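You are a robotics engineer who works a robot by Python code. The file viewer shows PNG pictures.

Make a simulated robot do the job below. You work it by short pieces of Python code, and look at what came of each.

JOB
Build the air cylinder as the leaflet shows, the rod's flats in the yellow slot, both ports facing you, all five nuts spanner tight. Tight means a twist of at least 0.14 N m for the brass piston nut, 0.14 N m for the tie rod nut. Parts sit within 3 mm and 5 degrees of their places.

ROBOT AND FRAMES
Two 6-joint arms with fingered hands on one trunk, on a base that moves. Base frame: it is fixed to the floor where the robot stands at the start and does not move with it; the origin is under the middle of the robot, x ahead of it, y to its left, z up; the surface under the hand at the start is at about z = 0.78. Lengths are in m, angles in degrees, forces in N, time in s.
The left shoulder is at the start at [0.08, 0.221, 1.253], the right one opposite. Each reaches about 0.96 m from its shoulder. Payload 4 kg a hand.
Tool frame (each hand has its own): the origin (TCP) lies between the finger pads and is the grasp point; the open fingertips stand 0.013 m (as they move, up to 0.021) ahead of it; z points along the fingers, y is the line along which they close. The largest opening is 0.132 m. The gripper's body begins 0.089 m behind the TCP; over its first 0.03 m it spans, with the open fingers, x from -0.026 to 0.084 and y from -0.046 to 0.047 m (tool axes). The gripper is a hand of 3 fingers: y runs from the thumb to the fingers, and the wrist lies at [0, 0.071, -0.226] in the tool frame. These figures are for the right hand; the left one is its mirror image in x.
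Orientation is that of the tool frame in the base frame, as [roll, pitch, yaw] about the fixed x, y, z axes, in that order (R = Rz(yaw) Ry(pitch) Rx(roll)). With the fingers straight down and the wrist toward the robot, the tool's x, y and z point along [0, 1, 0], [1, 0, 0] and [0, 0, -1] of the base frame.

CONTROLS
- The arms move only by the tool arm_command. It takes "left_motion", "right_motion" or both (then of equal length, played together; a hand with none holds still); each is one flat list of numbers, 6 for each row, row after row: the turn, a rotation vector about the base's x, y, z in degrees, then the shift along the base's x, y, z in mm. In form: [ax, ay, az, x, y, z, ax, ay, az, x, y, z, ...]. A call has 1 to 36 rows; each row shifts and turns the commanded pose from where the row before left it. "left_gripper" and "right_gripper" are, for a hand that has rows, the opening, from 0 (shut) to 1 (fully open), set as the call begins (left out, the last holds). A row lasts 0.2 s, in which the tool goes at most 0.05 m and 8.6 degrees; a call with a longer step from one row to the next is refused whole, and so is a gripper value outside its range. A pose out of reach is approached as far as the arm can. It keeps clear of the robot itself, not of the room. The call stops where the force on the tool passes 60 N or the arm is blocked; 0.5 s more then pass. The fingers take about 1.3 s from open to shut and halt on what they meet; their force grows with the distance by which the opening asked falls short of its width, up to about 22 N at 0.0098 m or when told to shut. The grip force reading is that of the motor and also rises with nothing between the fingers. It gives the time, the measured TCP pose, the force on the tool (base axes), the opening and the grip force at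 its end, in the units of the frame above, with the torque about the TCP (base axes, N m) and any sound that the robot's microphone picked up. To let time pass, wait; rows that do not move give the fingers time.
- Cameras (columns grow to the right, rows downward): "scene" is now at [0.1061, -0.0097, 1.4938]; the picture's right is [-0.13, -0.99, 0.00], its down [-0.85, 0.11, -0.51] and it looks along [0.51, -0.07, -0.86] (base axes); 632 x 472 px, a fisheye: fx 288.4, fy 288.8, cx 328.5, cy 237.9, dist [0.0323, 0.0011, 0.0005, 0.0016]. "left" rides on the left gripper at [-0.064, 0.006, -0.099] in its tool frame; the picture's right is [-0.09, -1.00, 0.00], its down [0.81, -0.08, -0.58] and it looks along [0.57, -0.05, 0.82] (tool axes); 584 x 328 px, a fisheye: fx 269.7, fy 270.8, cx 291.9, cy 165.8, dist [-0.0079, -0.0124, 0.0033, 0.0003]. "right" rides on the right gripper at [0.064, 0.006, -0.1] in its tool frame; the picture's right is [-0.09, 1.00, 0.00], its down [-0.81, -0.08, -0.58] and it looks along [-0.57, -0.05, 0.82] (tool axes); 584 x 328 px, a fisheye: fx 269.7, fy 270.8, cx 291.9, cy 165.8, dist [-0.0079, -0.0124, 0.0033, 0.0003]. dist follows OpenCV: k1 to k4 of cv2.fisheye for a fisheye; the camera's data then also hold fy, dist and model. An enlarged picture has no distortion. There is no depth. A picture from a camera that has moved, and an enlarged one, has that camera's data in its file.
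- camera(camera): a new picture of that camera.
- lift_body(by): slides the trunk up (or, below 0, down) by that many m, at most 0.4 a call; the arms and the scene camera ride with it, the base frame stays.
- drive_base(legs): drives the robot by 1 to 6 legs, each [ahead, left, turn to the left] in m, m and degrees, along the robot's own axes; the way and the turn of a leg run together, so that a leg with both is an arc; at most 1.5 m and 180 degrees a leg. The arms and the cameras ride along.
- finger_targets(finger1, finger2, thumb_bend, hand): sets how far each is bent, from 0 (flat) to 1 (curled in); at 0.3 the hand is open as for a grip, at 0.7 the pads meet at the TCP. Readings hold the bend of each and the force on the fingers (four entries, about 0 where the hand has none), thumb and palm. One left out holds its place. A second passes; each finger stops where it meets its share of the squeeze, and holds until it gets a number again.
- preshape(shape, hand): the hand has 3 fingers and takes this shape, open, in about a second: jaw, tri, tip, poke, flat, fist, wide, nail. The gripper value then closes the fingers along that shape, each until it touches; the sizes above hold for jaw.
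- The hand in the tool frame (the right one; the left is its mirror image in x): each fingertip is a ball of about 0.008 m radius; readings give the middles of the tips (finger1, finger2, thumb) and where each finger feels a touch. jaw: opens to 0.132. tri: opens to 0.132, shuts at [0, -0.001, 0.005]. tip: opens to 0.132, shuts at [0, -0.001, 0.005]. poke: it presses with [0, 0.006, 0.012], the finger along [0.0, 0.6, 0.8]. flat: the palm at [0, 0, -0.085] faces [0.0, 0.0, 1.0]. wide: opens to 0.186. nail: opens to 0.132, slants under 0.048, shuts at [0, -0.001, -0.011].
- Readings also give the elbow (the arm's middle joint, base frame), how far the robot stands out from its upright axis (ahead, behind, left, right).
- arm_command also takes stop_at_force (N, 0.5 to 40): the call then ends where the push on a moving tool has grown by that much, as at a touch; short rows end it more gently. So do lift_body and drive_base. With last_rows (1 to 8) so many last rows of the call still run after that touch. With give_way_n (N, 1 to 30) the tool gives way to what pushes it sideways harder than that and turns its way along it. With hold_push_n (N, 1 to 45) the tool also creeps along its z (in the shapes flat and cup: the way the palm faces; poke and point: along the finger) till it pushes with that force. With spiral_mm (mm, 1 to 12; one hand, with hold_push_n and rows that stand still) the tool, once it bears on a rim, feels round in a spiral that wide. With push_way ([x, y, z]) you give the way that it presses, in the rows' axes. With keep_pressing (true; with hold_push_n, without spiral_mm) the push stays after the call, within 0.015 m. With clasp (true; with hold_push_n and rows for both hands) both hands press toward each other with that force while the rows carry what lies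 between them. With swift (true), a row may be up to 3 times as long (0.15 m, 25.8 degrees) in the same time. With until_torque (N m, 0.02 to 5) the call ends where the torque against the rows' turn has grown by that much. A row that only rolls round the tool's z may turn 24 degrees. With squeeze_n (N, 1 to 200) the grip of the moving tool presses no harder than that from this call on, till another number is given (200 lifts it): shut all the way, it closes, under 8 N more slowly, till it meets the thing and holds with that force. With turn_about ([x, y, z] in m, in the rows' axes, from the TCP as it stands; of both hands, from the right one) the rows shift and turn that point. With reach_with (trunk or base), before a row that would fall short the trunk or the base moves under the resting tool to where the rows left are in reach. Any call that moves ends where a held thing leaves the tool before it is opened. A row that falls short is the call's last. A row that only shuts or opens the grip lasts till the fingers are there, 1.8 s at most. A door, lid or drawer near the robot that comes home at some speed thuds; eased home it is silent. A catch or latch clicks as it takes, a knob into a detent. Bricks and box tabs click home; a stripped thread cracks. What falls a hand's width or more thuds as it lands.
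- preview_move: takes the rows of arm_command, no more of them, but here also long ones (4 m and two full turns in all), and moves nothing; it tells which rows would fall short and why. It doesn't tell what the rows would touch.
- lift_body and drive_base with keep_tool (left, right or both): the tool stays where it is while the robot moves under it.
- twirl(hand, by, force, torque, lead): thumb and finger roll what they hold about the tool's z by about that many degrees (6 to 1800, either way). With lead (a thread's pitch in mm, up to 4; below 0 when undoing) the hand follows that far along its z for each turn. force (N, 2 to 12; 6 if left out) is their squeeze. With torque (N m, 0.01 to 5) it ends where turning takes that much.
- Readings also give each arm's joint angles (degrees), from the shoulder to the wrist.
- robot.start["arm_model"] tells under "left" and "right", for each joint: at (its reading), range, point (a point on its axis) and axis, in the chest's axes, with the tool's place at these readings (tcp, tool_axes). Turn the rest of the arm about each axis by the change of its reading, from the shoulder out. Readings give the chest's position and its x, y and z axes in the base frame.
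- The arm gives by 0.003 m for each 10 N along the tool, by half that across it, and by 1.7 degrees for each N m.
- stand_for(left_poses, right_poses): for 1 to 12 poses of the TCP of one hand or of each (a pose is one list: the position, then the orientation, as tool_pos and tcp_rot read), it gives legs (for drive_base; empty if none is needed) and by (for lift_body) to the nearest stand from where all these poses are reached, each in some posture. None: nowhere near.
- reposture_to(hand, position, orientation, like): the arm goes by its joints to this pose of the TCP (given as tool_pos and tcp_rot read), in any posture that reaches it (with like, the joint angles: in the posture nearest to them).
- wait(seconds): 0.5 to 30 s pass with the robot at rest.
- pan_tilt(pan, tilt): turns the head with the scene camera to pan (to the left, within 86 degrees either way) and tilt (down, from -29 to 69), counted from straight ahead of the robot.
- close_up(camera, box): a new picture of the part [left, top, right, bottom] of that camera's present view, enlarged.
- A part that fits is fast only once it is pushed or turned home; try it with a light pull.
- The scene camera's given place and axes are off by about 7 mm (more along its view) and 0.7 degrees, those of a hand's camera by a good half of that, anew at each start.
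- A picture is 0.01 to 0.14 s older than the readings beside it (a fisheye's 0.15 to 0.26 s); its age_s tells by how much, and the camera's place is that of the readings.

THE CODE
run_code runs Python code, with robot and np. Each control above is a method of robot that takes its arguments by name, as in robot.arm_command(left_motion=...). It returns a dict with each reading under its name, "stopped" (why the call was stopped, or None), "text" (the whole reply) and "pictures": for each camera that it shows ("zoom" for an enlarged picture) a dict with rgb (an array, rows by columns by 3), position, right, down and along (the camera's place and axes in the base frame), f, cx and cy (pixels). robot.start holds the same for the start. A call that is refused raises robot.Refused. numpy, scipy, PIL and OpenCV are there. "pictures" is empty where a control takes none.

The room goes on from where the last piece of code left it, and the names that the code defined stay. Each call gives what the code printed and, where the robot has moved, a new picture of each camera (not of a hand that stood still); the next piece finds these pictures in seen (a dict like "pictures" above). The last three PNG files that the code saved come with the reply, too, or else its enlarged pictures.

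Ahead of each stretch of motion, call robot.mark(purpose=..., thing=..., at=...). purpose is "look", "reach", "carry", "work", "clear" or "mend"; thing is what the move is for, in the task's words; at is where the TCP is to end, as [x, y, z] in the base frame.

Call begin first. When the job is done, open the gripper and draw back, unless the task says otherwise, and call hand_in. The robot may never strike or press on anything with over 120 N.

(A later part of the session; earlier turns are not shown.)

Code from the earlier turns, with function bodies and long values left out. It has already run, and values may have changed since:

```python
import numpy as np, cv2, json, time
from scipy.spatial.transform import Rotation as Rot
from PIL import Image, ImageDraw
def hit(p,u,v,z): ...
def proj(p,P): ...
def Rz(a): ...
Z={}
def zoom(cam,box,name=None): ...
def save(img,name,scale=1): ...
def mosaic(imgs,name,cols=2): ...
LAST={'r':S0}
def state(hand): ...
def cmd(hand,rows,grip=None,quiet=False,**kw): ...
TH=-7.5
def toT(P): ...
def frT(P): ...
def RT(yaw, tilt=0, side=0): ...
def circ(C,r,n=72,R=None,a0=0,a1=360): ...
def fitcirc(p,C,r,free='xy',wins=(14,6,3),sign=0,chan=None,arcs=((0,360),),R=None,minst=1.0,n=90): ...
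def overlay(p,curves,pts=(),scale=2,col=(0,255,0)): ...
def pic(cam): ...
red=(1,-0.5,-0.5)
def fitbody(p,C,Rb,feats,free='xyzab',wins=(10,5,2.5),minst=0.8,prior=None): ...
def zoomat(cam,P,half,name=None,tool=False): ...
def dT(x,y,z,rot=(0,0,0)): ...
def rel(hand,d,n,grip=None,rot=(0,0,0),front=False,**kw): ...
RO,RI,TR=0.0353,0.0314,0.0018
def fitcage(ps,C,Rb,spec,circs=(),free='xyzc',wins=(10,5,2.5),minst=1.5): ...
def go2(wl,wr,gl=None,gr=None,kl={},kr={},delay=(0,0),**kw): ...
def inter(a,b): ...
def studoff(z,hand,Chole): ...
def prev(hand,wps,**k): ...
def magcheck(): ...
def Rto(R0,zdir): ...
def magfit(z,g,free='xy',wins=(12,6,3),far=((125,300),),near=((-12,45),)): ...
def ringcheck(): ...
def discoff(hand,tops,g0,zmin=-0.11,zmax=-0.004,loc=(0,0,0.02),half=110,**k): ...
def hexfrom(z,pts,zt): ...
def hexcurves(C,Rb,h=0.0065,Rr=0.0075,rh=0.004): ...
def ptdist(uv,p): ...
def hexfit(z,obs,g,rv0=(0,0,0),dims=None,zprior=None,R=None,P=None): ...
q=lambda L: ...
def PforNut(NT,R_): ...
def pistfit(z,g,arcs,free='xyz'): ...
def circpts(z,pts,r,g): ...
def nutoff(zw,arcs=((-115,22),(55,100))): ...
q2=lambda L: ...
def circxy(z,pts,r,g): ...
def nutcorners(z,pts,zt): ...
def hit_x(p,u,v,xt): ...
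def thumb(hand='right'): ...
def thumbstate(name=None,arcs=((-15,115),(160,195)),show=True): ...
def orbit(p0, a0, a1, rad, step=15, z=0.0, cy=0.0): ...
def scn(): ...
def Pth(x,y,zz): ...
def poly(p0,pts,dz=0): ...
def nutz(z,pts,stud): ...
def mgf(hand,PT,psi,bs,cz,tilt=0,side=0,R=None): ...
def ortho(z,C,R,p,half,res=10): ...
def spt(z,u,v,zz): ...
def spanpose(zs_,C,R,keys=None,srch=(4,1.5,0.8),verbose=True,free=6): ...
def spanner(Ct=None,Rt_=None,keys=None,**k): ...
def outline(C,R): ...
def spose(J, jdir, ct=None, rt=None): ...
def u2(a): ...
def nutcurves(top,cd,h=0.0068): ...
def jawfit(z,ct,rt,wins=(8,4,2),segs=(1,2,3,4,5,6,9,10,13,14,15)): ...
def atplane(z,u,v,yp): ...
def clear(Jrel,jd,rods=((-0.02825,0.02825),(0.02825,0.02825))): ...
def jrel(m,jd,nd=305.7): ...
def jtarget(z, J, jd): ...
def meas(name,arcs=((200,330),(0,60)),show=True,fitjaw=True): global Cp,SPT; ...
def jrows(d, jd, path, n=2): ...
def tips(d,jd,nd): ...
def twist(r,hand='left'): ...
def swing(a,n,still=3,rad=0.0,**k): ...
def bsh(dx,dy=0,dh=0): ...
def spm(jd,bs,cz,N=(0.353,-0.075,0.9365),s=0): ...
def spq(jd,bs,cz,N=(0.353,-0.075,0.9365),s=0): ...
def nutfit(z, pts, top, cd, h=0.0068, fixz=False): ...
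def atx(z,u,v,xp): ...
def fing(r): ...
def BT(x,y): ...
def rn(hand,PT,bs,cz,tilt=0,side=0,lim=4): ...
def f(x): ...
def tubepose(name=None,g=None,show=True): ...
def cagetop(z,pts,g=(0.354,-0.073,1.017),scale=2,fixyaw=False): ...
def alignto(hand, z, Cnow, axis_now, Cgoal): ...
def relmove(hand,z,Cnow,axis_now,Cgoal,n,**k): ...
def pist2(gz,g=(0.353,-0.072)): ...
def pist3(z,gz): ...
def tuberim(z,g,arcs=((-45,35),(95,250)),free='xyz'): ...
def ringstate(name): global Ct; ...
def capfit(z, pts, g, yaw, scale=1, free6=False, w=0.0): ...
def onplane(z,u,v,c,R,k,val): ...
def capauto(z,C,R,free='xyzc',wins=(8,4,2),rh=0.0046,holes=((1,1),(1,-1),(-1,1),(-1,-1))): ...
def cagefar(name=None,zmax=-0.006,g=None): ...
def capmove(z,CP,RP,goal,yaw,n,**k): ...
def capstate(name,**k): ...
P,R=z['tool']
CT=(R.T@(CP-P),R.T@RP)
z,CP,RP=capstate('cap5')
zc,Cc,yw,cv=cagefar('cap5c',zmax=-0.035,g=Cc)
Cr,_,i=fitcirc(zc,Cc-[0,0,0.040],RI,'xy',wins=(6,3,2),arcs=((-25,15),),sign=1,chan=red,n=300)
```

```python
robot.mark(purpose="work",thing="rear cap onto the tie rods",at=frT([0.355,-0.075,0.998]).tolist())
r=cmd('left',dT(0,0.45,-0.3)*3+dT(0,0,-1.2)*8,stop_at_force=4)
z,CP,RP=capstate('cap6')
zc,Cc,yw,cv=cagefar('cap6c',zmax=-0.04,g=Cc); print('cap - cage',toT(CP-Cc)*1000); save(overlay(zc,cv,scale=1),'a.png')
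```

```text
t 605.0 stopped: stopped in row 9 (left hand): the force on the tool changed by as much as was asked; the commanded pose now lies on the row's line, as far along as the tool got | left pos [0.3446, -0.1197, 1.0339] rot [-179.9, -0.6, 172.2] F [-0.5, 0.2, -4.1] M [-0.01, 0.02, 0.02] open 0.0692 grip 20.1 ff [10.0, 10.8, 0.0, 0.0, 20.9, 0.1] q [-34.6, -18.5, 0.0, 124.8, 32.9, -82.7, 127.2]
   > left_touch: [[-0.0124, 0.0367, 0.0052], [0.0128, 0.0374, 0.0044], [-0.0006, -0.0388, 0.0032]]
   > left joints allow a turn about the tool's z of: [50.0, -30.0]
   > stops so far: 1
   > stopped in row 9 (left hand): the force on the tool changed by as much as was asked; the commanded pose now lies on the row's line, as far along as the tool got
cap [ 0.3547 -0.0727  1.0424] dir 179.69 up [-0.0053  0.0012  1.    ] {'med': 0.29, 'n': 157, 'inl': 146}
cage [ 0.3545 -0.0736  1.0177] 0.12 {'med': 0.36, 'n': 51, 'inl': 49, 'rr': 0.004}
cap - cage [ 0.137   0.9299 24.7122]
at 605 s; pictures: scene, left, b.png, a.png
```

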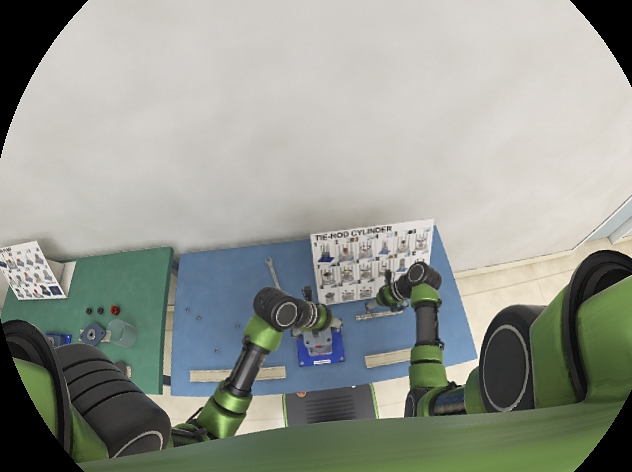

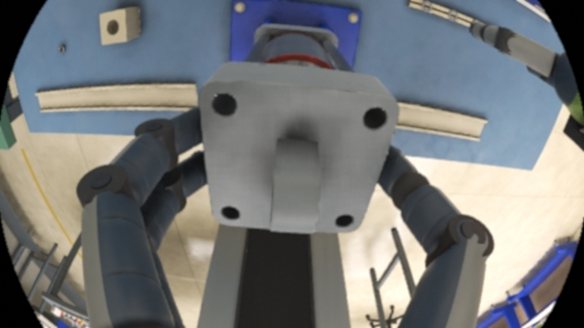

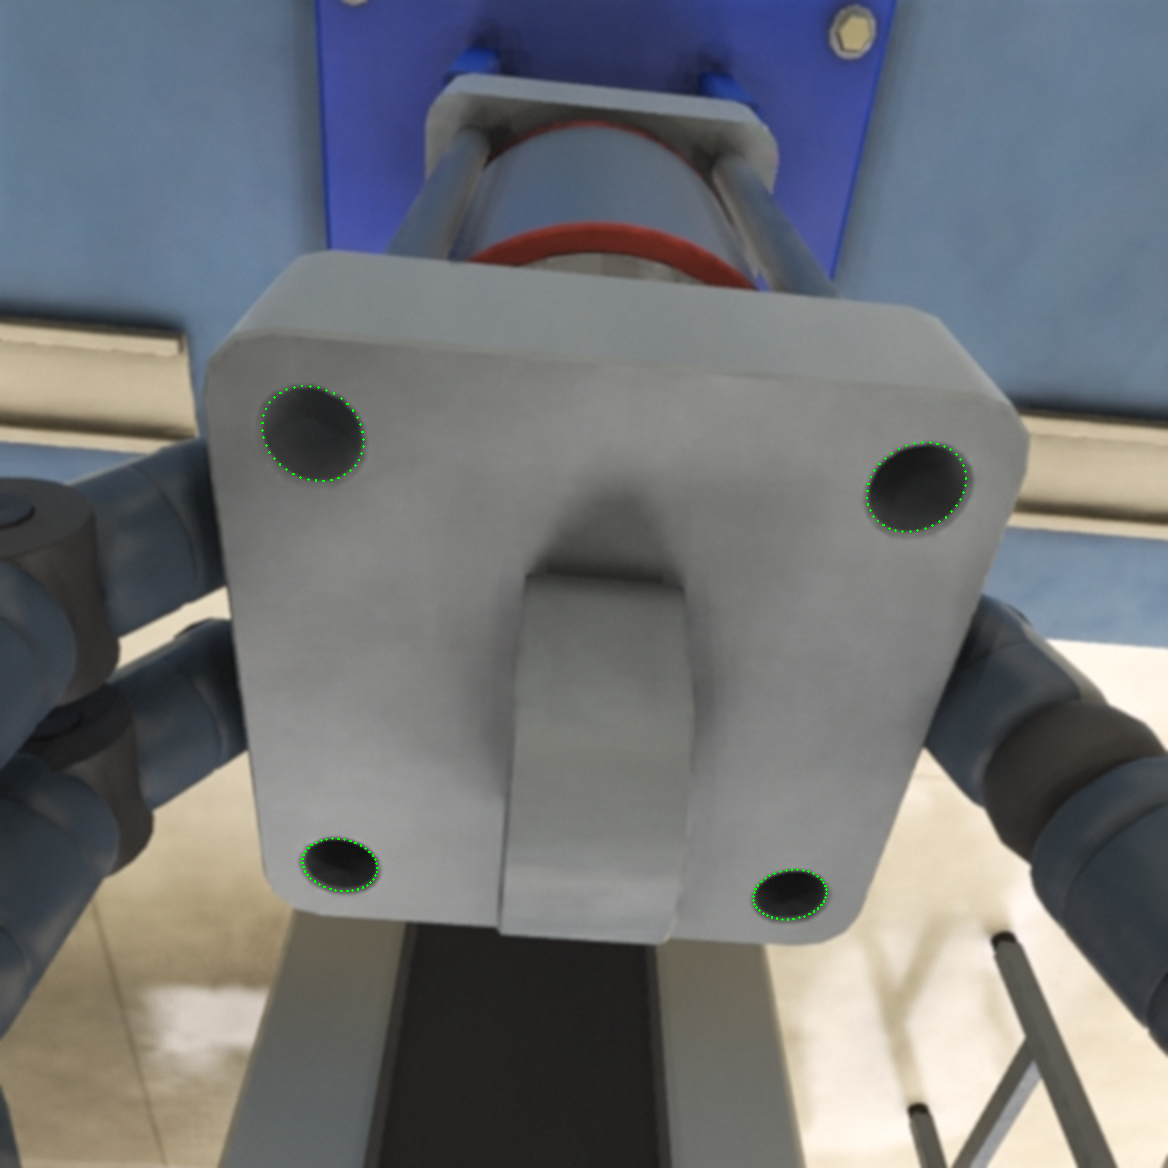

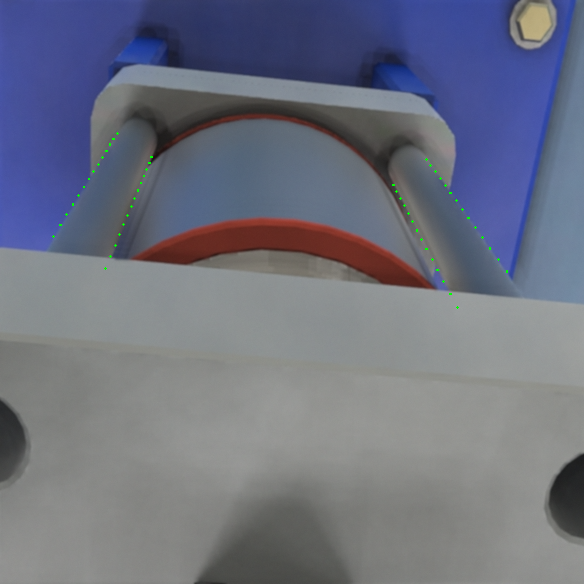

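```python
r=cmd('left',dT(0,-0.3,0)*7,hold_push_n=2.5)
z,CP,RP=capstate('cap7')
zc,Cc,yw,cv=cagefar('cap7c',zmax=-0.045,g=Cc); print('cap - cage',toT(CP-Cc)*1000); save(overlay(zc,cv,scale=1),'a.png')
```

```text
t 606.6 stopped: None | left pos [0.3452, -0.1192, 1.0293] rot [-179.9, -0.8, 172.2] F [-0.1, 0.2, -4.3] M [0.01, 0.01, -0.01] open 0.0692 grip 19.6 ff [9.9, 11.0, 0.0, 0.0, 20.7, 0.1] q [-34.8, -18.5, 0.0, 123.9, 32.9, -81.9, 126.9]
   > left_touch: [[-0.012, 0.0371, 0.0055], [0.0121, 0.0366, 0.0046], [0.0, -0.039, 0.0039]]
   > left joints allow a turn about the tool's z of: [50.0, -30.0]
   > stops so far: 1
cap [ 0.3542 -0.0745  1.0381] dir 179.8 up [0.0029 0.0062 1.    ] {'med': 0.28, 'n': 157, 'inl': 147}
cage [ 0.3539 -0.0742  1.0177] 0.24 {'med': 0.38, 'n': 50, 'inl': 48, 'rr': 0.004}
cap - cage [ 0.3232 -0.3092 20.3856]
at 607 s; pictures: scene, left, b.png, a.png
```

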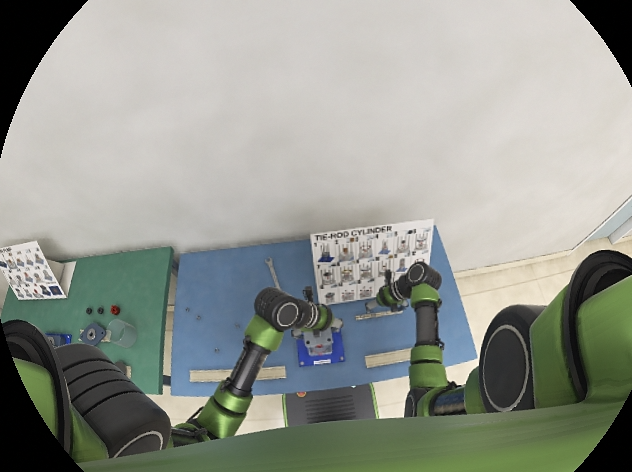

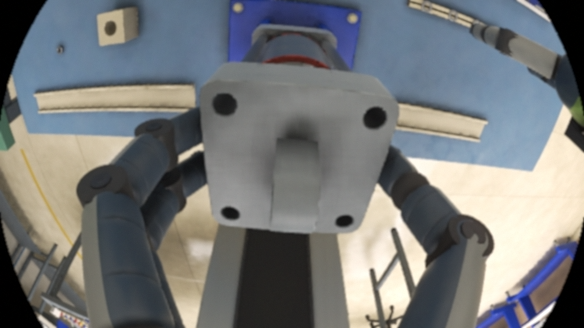

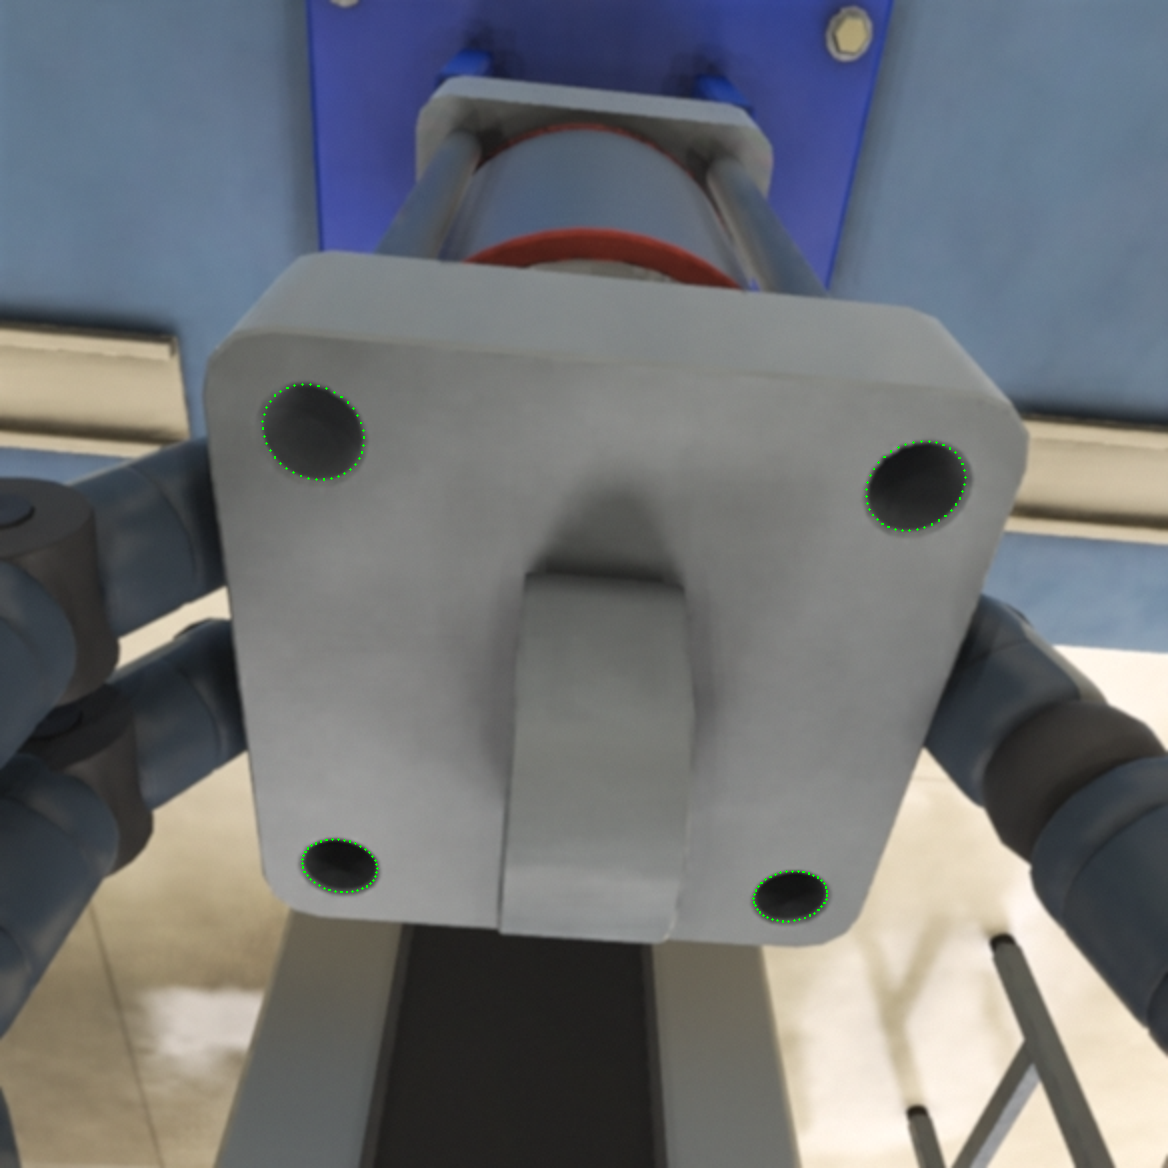

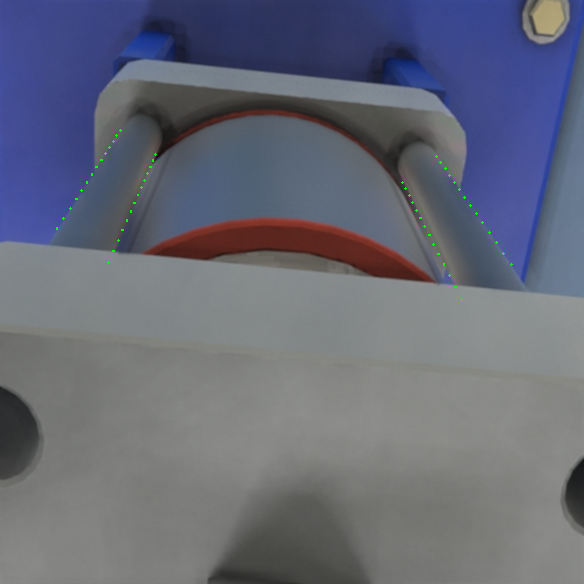

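```python
r=cmd('left',dT(-0.1,0.1,-2)+dT(0,0,-3)*7+dT(0,0,-1.5)*11,stop_at_force=5)
z,CP,RP=capstate('cap8')
```

```text
t 610.6 stopped: stopped in row 17 (left hand): the force on the tool changed by as much as was asked; the commanded pose now lies on the row's line, as far along as the tool got | left pos [0.3444, -0.1197, 0.9964] rot [180.0, -0.9, 172.1] F [-0.1, -0.4, -4.1] M [0.01, -0.02, -0.01] open 0.069 grip 19.9 ff [9.9, 11.0, 0.0, 0.0, 20.7, 0.1] q [-34.9, -18.9, 0.0, 118.9, 33.3, -77.5, 124.0]
   > left_touch: [[-0.0121, 0.0372, 0.0047], [0.0122, 0.0377, 0.0053], [0.0003, -0.0394, 0.0034]]
   > left joints allow a turn about the tool's z of: [50.0, -30.0]
   > stops so far: 1
   > stopped in row 17 (left hand): the force on the tool changed by as much as was asked; the commanded pose now lies on the row's line, as far along as the tool got
cap [ 0.3546 -0.0742  1.0058] dir 179.82 up [-0.0058  0.0052  1.    ] {'med': 0.48, 'n': 98, 'inl': 79}
at 611 s; pictures: scene, left, b.png
```

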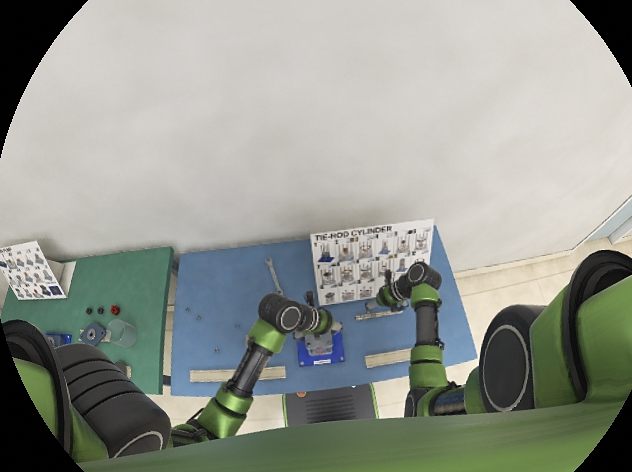

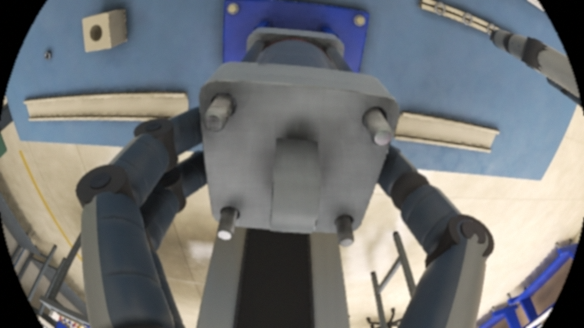

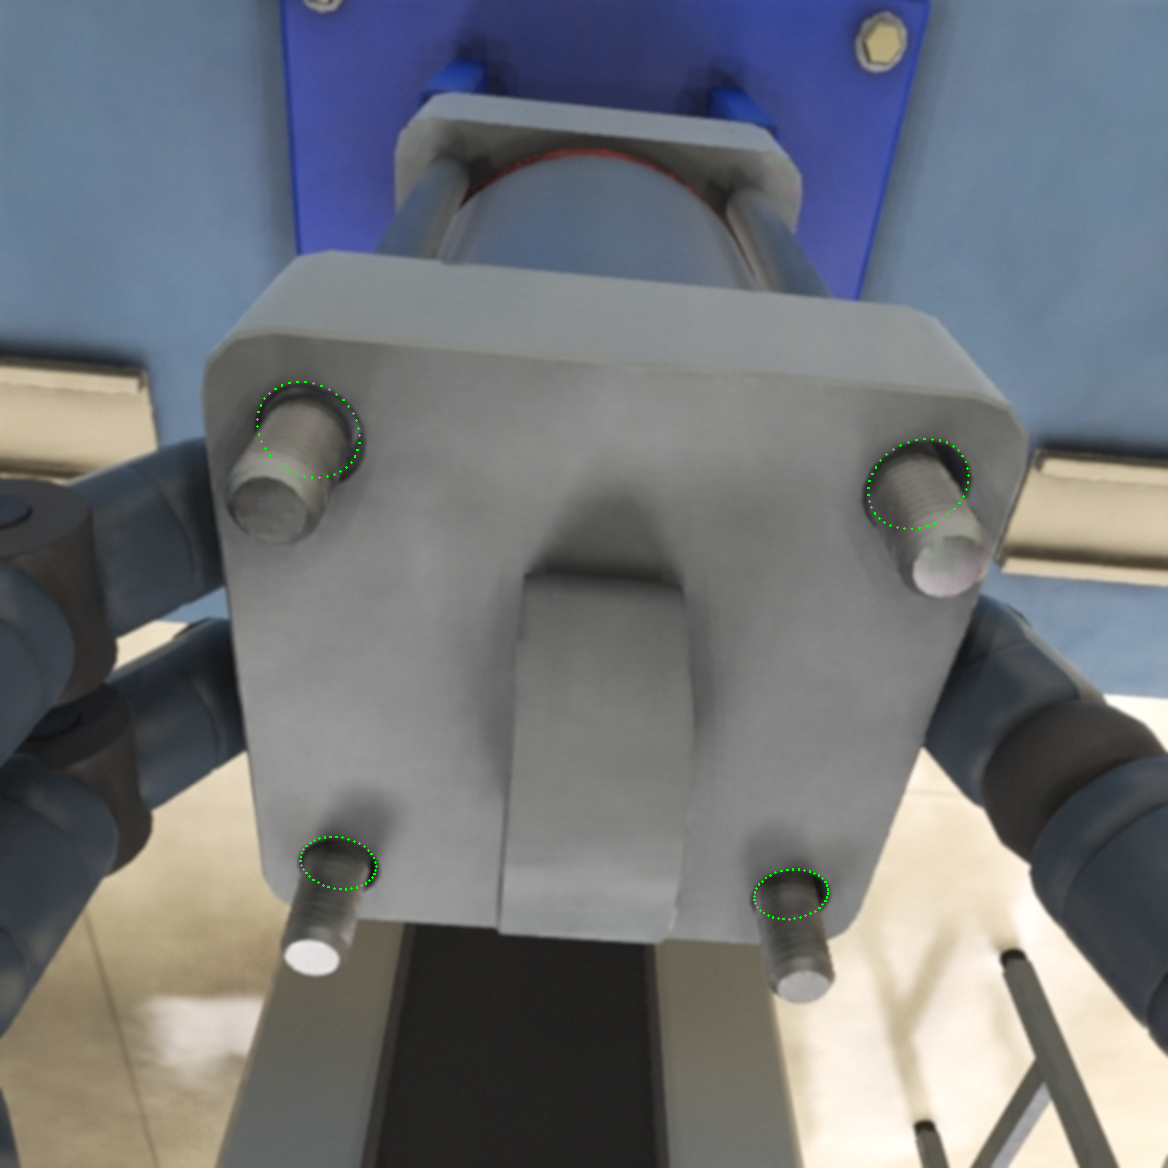

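```python
Cc=cagetop(z,[(270,509,1,1),(948,567,1,-1),(312,957,-1,1),(803,985,-1,-1)]); P,R=z['tool']
print('protrusion',(Cc-(P+R@CT[0]))[2]*1000)
p=pic('right'); print(proj(p,frT([0.353,-0.073,0.977])),proj(p,frT([0.353,-0.073,0.93])))
zr=zoom('right',[0,248,80,328],'cap_side2'); save(zr,'a.png',1.5)
```

```text
cage top [ 0.3533 -0.0738  1.0187] yaw -0.26 res 0.98
protrusion 13.444928531997968
[ 26.3984 312.1057] [ 46.2421 270.9073]
at 611 s; pictures: a.png
```

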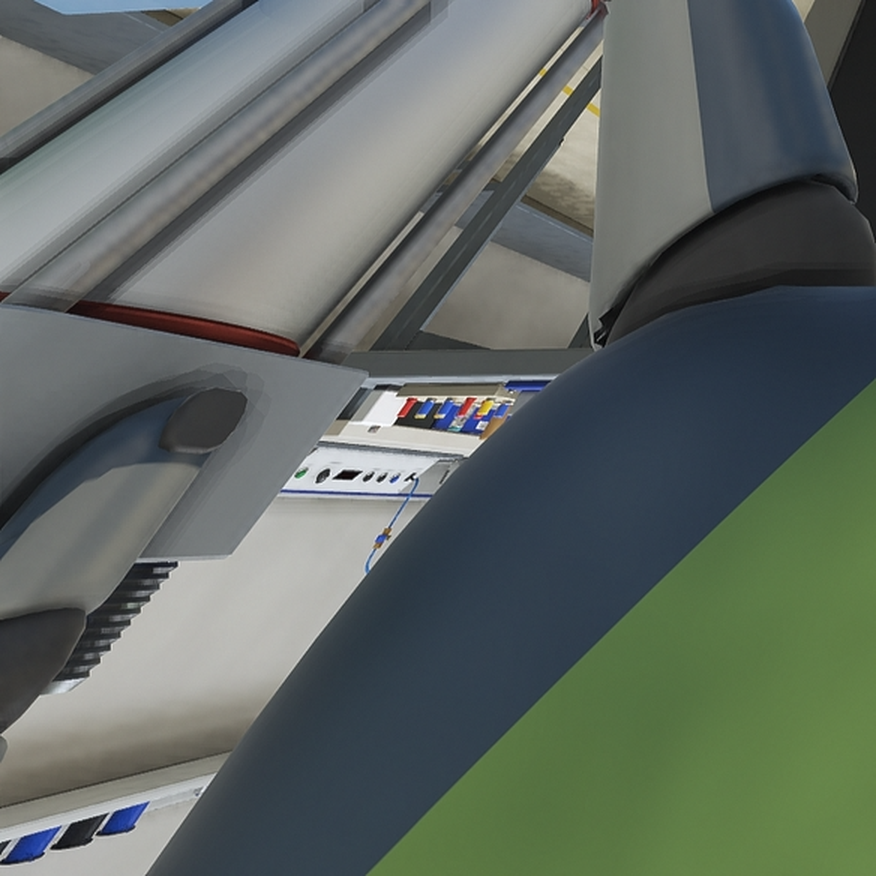

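```python
robot.mark(purpose="clear",thing="rear cap",at=(state('left')[0]+[0,0,0.07]).tolist())
r=cmd('left',[0.0]*6,grip=0.66,squeeze_n=200)
za=zoomat('right',frT([0.434,-0.245,0.79]),22,'w1'); zb=zoomat('right',frT([0.434,-0.305,0.79]),110,'wall'); save(za,'a.png',1.5); save(zb,'b.png',2)
```

```text
t 611.7 stopped: None | left pos [0.3444, -0.1198, 0.996] rot [-179.9, -0.9, 172.1] F [-0.5, 0.0, -0.6] M [0.0, 0.01, 0.0] open 0.0852 grip 0.1 ff [0.0, 0.1, 0.0, 0.0, 0.0, 0.0] q [-34.9, -19.0, 0.0, 118.8, 33.4, -77.3, 123.9]
   > left_mean force: [0.11, -0.18, -0.72]
   > right_mean force: [-0.05, -0.05, 0.04]
   > left joints allow a turn about the tool's z of: [50.0, -30.0]
   > stops so far: 1
at 612 s; pictures: scene, left, a.png, b.png
```

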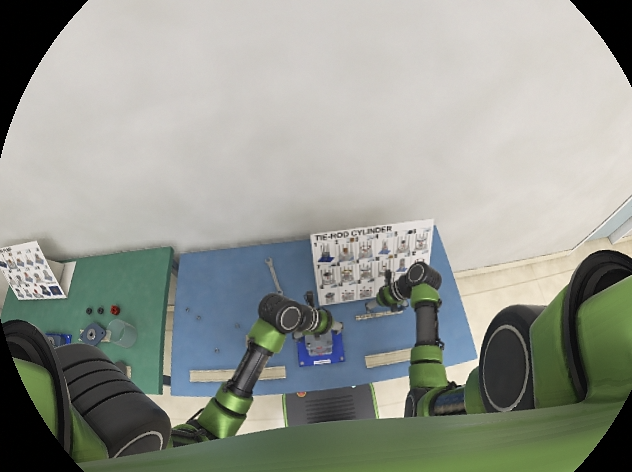

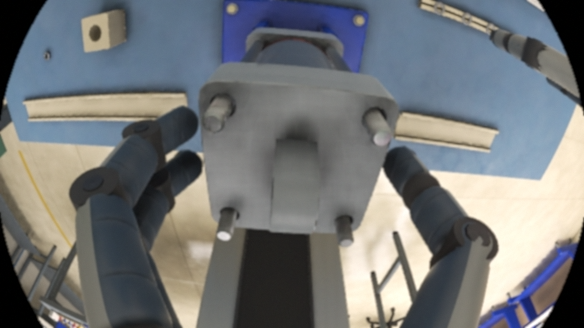

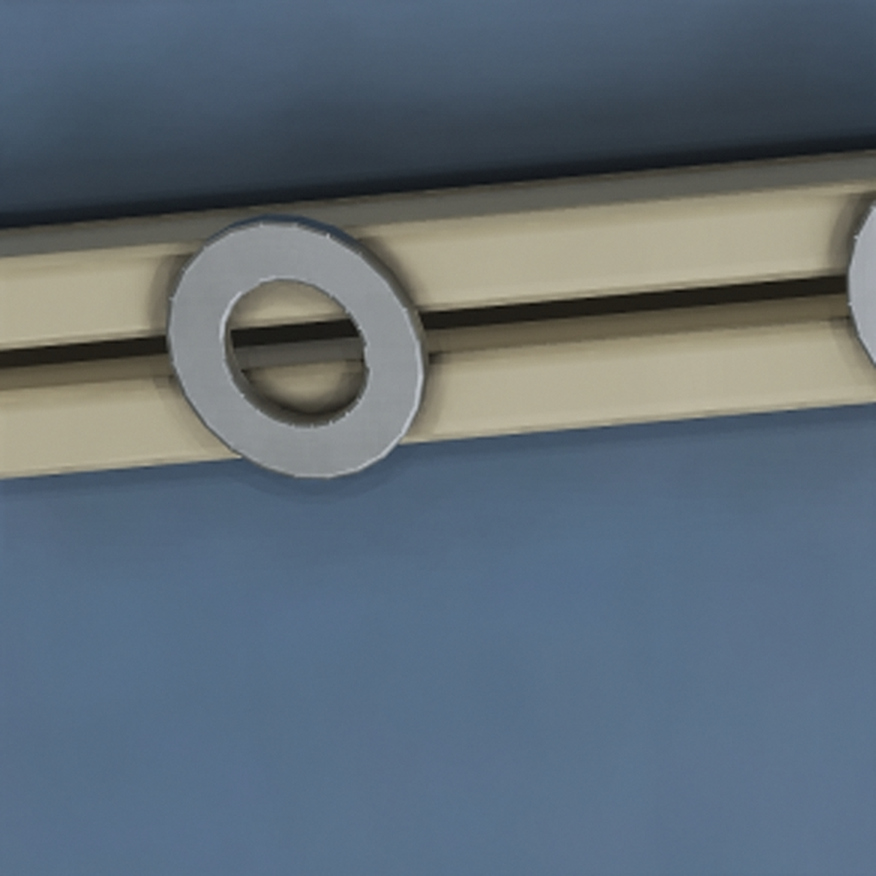

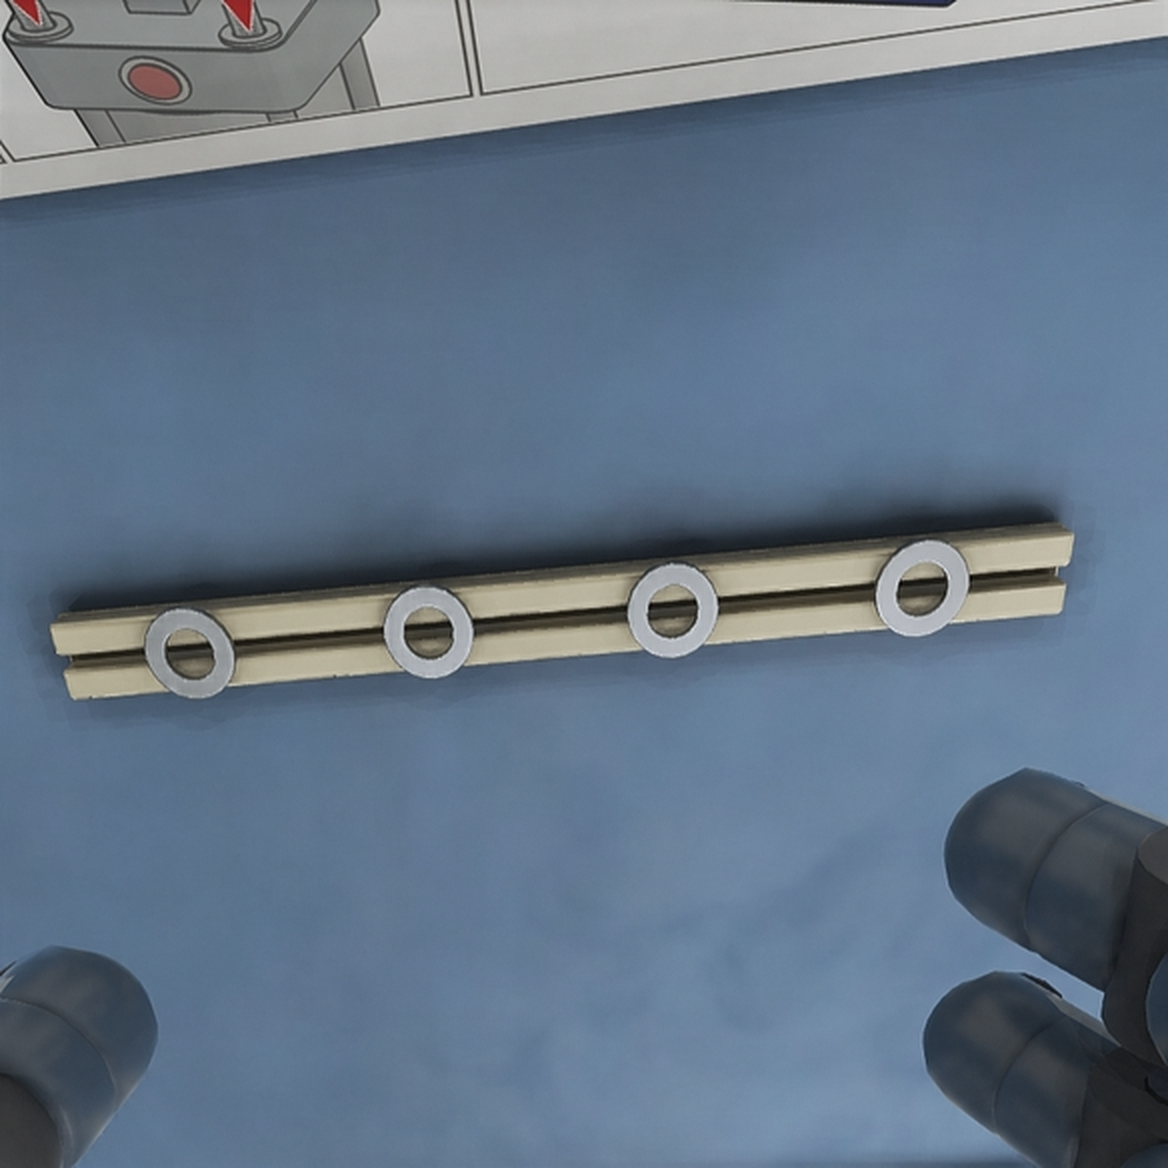

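```python
z=Z['wall']; WS=[]
for u,v in [(190,652),(428,632),(673,610),(922,588)]:
    g=hit(z,u/2,v/2,0.790); zz=zoomat('right',g,16)
    c,_,i=fitcirc(zz,g,0.008,'xy',wins=(16,8,4),sign=-1,chan=(0,0,1),arcs=((50,130),(230,310),(150,210))); c,rr_,i=fitcirc(zz,c,0.008,'xyr',wins=(3,2),sign=-1,chan=(0,0,1),arcs=((50,130),(230,310),(150,210)))
    c2,ri,i2=fitcirc(zz,c,0.0043,'xyr',wins=(5,2),sign=1,chan=(0,0,1)); print(toT(c),round(rr_*2000,2),i,toT(c2),round(ri*2000,2)); WS.append(c)
z=Z['w1']
for nm,(u,v),zz in [('far bottom',(650,167),0.7804),('far top',(650,203),0.7884),('g1',(650,295),0.7884),('g2',(650,335),0.7884),('near top',(650,424),0.7884)]: print(nm,toT(hit(z,u/1.5,v/1.5,zz)))
print(toT(z['position']))
# nuts
for k,g in [('cap1',(0.4617,0.2242))]: pass
sc=pic('scene'); ims=[]
for g in [(0.4617,0.2242),(0.3727,0.307),(0.543,0.434),(0.505,0.38)]:
    zz=zoomat('scene',frT([g[0]-0.008,g[1]-0.004,0.787]),6); ims.append(np.array(Image.fromarray(zz['rgb']).crop((216,216,416,416)).resize((400,400),Image.BICUBIC)))
mosaic(ims,'a.png',4); print(zz['f'])
```

```text
[ 0.4411 -0.2367  0.79  ] 15.64 {'rms': 0.28, 'n': 55, 'inl': 52} [ 0.4411 -0.2366  0.79  ] 9.07
[ 0.4409 -0.2798  0.79  ] 15.64 {'rms': 0.34, 'n': 54, 'inl': 52} [ 0.4409 -0.2798  0.79  ] 9.1
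[ 0.4406 -0.323   0.79  ] 15.68 {'rms': 0.28, 'n': 52, 'inl': 51} [ 0.4406 -0.323   0.79  ] 9.08
[ 0.4403 -0.3662  0.79  ] 15.7 {'rms': 0.22, 'n': 55, 'inl': 53} [ 0.4404 -0.3663  0.79  ] 9.04
far bottom [ 0.4481 -0.2592  0.7804]
far top [ 0.4477 -0.2604  0.7884]
g1 [ 0.4422 -0.2593  0.7884]
g2 [ 0.4398 -0.2588  0.7884]
near top [ 0.4343 -0.2576  0.7884]
[ 0.4942 -0.3057  0.9998]
2357.6
at 612 s; pictures: a.png
```

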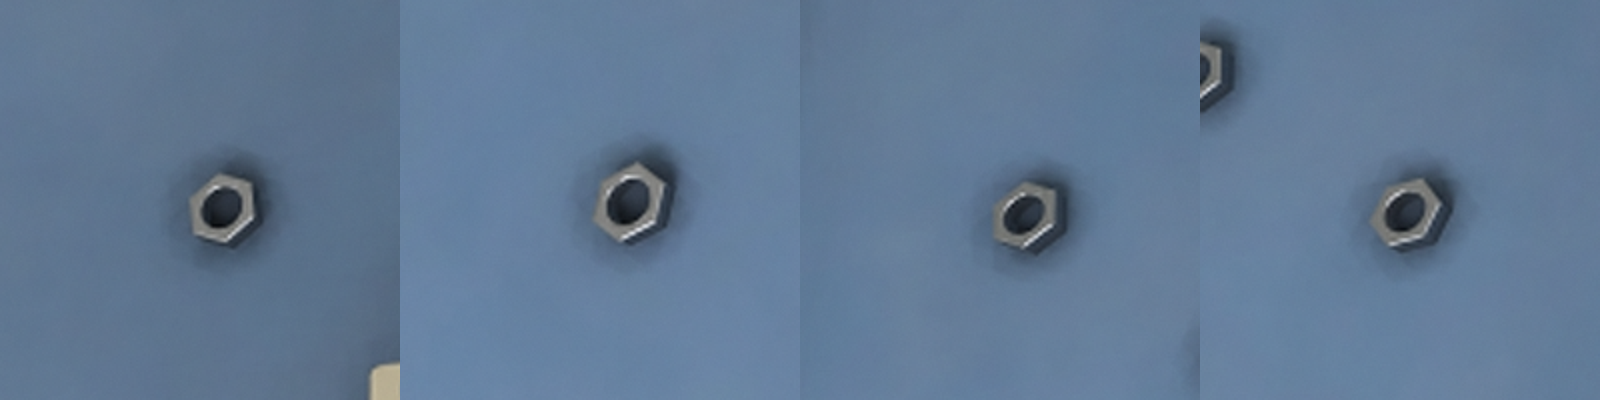

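```python
Pl=toT(state('left')[0]); W1=toT(WS[0])
wl=[(frT([Pl[0],Pl[1],1.065]),RT(180)),(frT([0.42,0.08,1.05]),RT(180)),(frT([0.4617,0.2242,0.84]),RT(180))]
wr=[(frT([W1[0],W1[1]-0.01,0.84]),RT(0)),(frT([W1[0],W1[1],0.805]),RT(0))]
print(prev('left',wl,vmax=0.035,rnd=0.03),prev('right',wr,vmax=0.012))
robot.mark(purpose="reach",thing="first washer",at=frT([W1[0],W1[1],0.786]).tolist())
r=go2(wl,wr,gr=0.10,kl=dict(vmax=0.035,rnd=0.03),kr=dict(vmax=0.012))
print(r['right_fingertips'])
z=zoomat('right',[0,0,0.005],45,'w2',tool=True); save(z,'a.png',2)
```

```text
((np.float64(10.2), np.float64(8.1), array([ 25.,  -1.,   0.,  76.,  36., -94.,  61.])), 15, 'every row is in reach') ((np.float64(20.2), np.float64(2.8), array([  2.,  -7.,   0.,  76.,  42., -75.,  74.])), 11, 'every row is in reach')
t 615.2 stopped: None | left pos [0.4873, 0.1634, 0.8402] rot [-180.0, -0.2, 172.5] F [-0.1, 1.5, -0.2] M [-0.04, -0.05, -0.01] open 0.0853 grip 0.1 ff [0.0, 0.1, 0.1, 0.1, 0.0, 0.0] q [25.7, -1.5, 0.0, 76.4, 35.5, -94.0, 60.7]
   > left joints allow a turn about the tool's z of: [250.0, -100.0]
   > right joints allow a turn about the tool's z of: [70.0, -270.0]
   > stops so far: 1
t 615.2 stopped: None | right pos [0.4061, -0.2931, 0.8054] rot [179.9, -0.2, -7.4] F [-0.2, 0.0, -0.6] M [0.01, 0.02, 0.0] open 0.013 grip 0.1 ff [0.1, 0.0, 0.1, 0.0, 0.1, 0.0] q [2.2, -8.0, 0.0, 76.5, 41.8, -74.7, 74.1]
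   > left joints allow a turn about the tool's z of: [250.0, -100.0]
   > right joints allow a turn about the tool's z of: [70.0, -270.0]
   > stops so far: 1
[[0.0125, 0.0147, -0.011], [-0.0114, 0.0152, -0.0108], [0.0004, -0.016, -0.0124]]
at 615 s; pictures: scene, right, left, a.png
```

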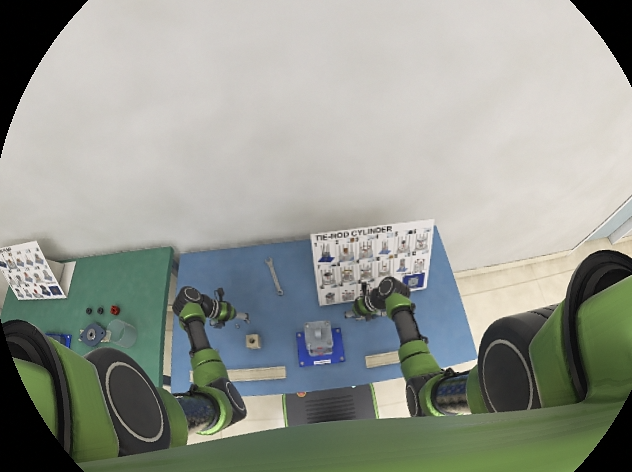

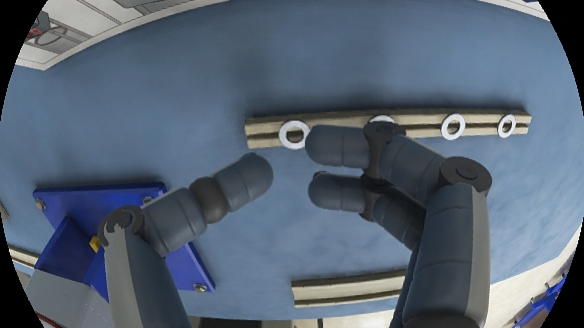

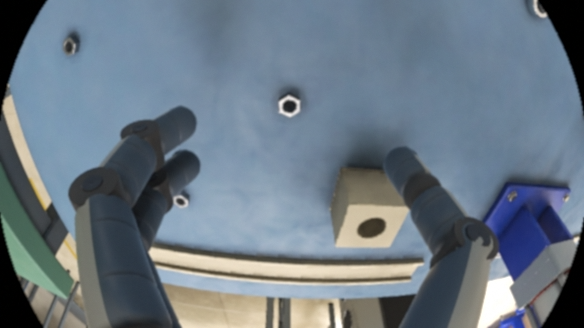

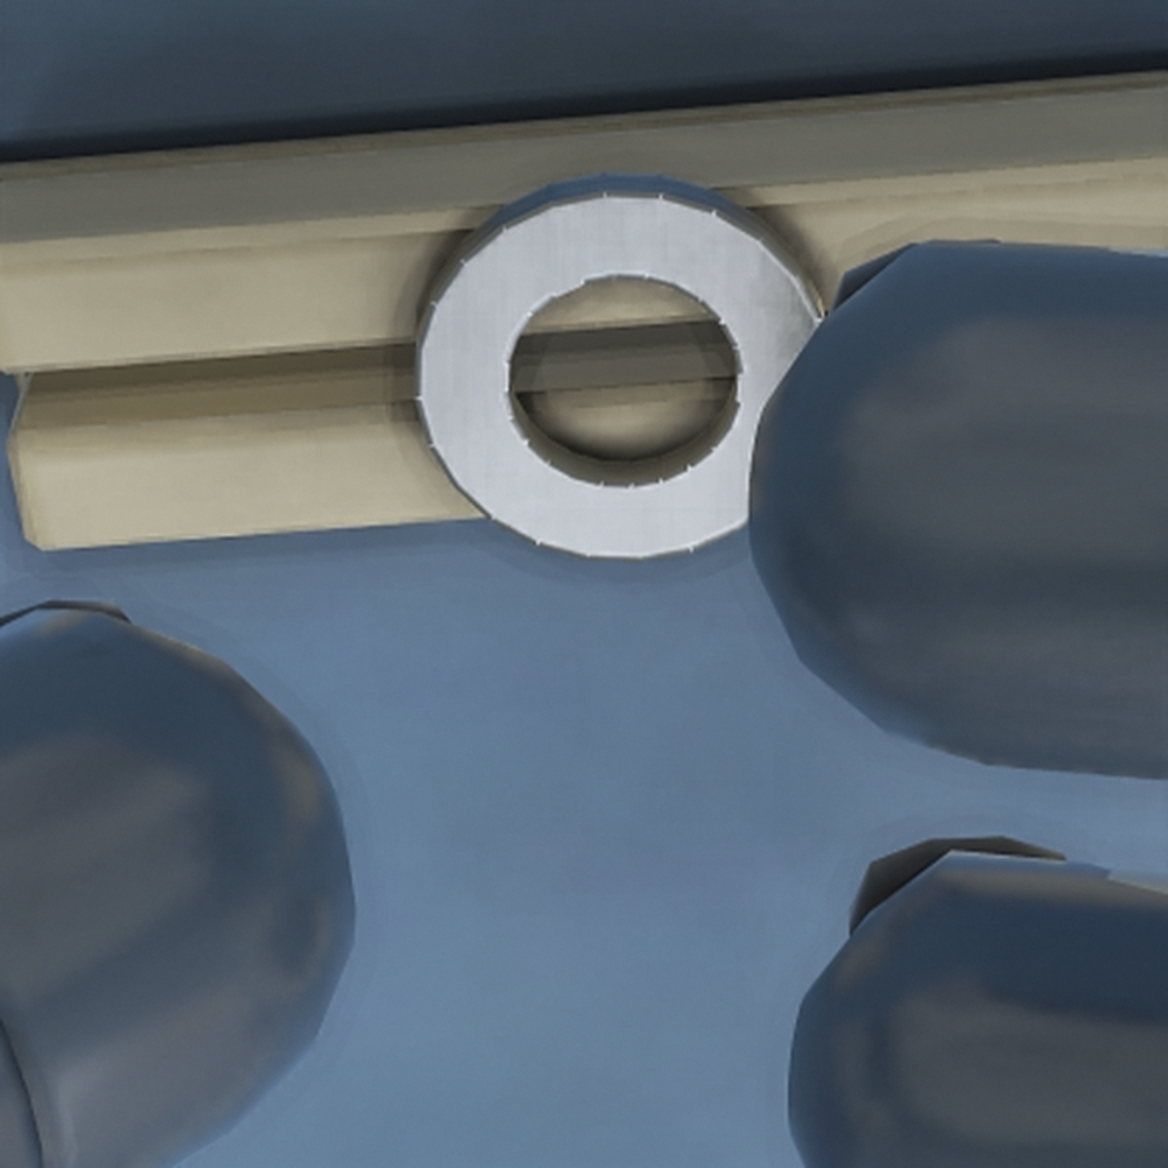

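```python
WO=0.0079; WI=0.00445
def washfit(z,g,arcs_o=((20,200),),arcs_i=((0,360),),free='xyz',R=None,wins=(14,7,3)):
    f=[dict(z=0,r=WO,arcs=arcs_o,sign=-1,chan=(0.3,0,1)),dict(z=0,r=WI,arcs=arcs_i,sign=1,chan=(0.3,0,1))]
    C,Rb,i,cv=fitbody(z,g,Rz(TH) if R is None else R,f,free='xy',wins=wins[:2]); C,Rb,i,cv=fitbody(z,C,Rb,f,free=free,wins=(4,2.5)); P,Rt=z['tool']
    print('washer',toT(C),'in tool',(Rt.T@(C-P)*1000).round(1),'normal in tool',(Rt.T@Rb[:,2]).round(3),i); return C,Rb,cv
g=hit(z,624/2,378/2,0.789)
Cw,Rw,cv=washfit(z,g,arcs_o=((-50,200),)); save(overlay(z,cv,scale=2),'a.png')
# two-view height
o1=np.array(Z['wall']['position']); d1=(WS[0]-o1)/np.linalg.norm(WS[0]-o1); o2=np.array(z['position']); d2=(Cw-o2)/np.linalg.norm(Cw-o2)
t=np.linalg.lstsq(np.c_[d1,-d2],o2-o1,rcond=None)[0]; print(toT(o1+d1*t[0]),toT(o2+d2*t[1]))
for nm,(u,v),zz in [('far bottom',(300,140),0.7804),('far top',(300,232),Cw[2]-0.0016),('near top',(300,533),Cw[2]-0.0016)]: print(nm,toT(hit(z,u/2,v/2,zz)))
```

```text
washer [ 0.441  -0.2367  0.7884] in tool [ 1.8  1.7 17.2] normal in tool [ 0.005 -0.001 -1.   ] {'med': 0.68, 'n': 134, 'inl': 80}
[ 0.4409 -0.2364  0.7891] [ 0.4412 -0.2367  0.7889]
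far bottom [ 0.4487 -0.2246  0.7804]
far top [ 0.4478 -0.2249  0.7868]
near top [ 0.4345 -0.223   0.7868]
at 615 s; pictures: a.png
```

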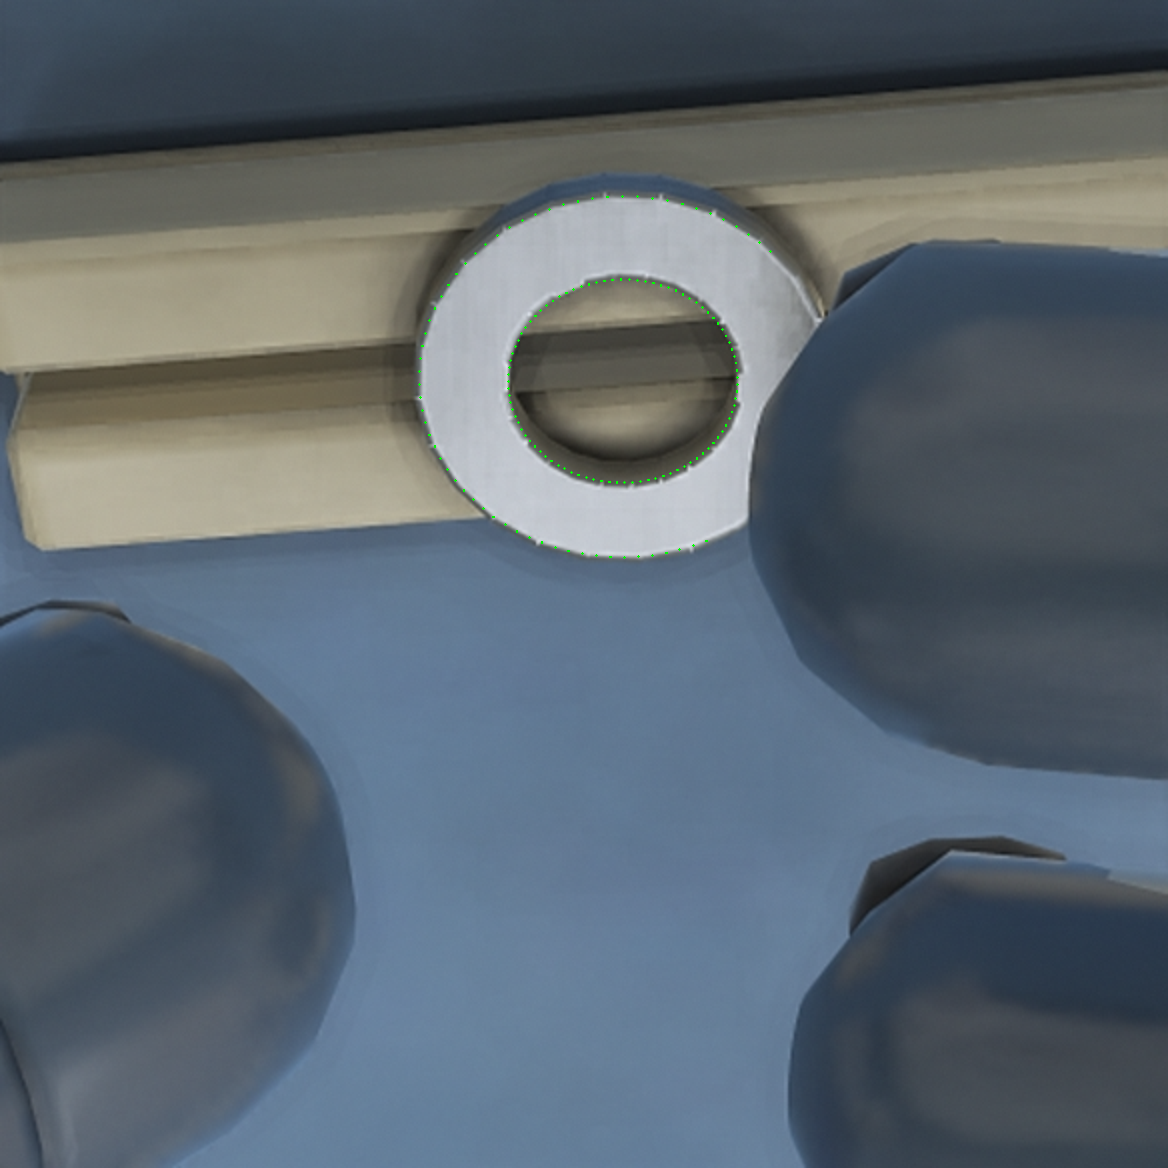

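```python
P,R=z['tool']; tipsR=np.array(LAST['r']['right_fingertips'])
for nm,k,pts in [('f2',1,[(850,925),(853,900),(870,862),(925,840),(1003,837),(1065,858)]),('f1',0,[(832,305),(845,272),(895,250),(985,240)]),('th',2,[(0,622),(52,601),(105,605),(130,620)])]:
    for hw in (0.004,0.005):
        print(nm,hw,[tuple(((onplane(z,u/2,v/2,P,R,0,tipsR[k][0]+hw)/1000-tipsR[k])*1000)[1:].round(1)) for u,v in pts])
cv=[]
for t_ in tipsR:
    Tb=P+R@t_; v=Tb-np.array(z['position']); v/=np.linalg.norm(v); cv.append(circ(Tb,0.00875,60,Rto(np.eye(3),-v)))
save(overlay(z,cv,scale=2),'a.png')
```

```text
f2 0.004 [(np.float64(-6.6), np.float64(4.6)), (np.float64(-6.4), np.float64(6.0)), (np.float64(-5.7), np.float64(8.1)), (np.float64(-3.6), np.float64(9.1)), (np.float64(-0.9), np.float64(9.0)), (np.float64(1.2), np.float64(7.5))]
f2 0.005 [(np.float64(-6.6), np.float64(3.3)), (np.float64(-6.4), np.float64(4.7)), (np.float64(-5.7), np.float64(6.8)), (np.float64(-3.7), np.float64(7.8)), (np.float64(-1.0), np.float64(7.6)), (np.float64(1.0), np.float64(6.1))]
f1 0.004 [(np.float64(-5.5), np.float64(4.9)), (np.float64(-5.0), np.float64(7.1)), (np.float64(-3.3), np.float64(8.3)), (np.float64(-0.5), np.float64(8.4))]
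f1 0.005 [(np.float64(-5.5), np.float64(3.0)), (np.float64(-5.0), np.float64(5.1)), (np.float64(-3.4), np.float64(6.3)), (np.float64(-0.6), np.float64(6.5))]
th 0.004 [(np.float64(-3.7), np.float64(11.4)), (np.float64(-2.0), np.float64(12.5)), (np.float64(-0.1), np.float64(11.9)), (np.float64(0.9), np.float64(10.8))]
th 0.005 [(np.float64(-3.3), np.float64(9.7)), (np.float64(-1.6), np.float64(10.8)), (np.float64(0.3), np.float64(10.3)), (np.float64(1.2), np.float64(9.2))]
at 615 s; pictures: a.png
```

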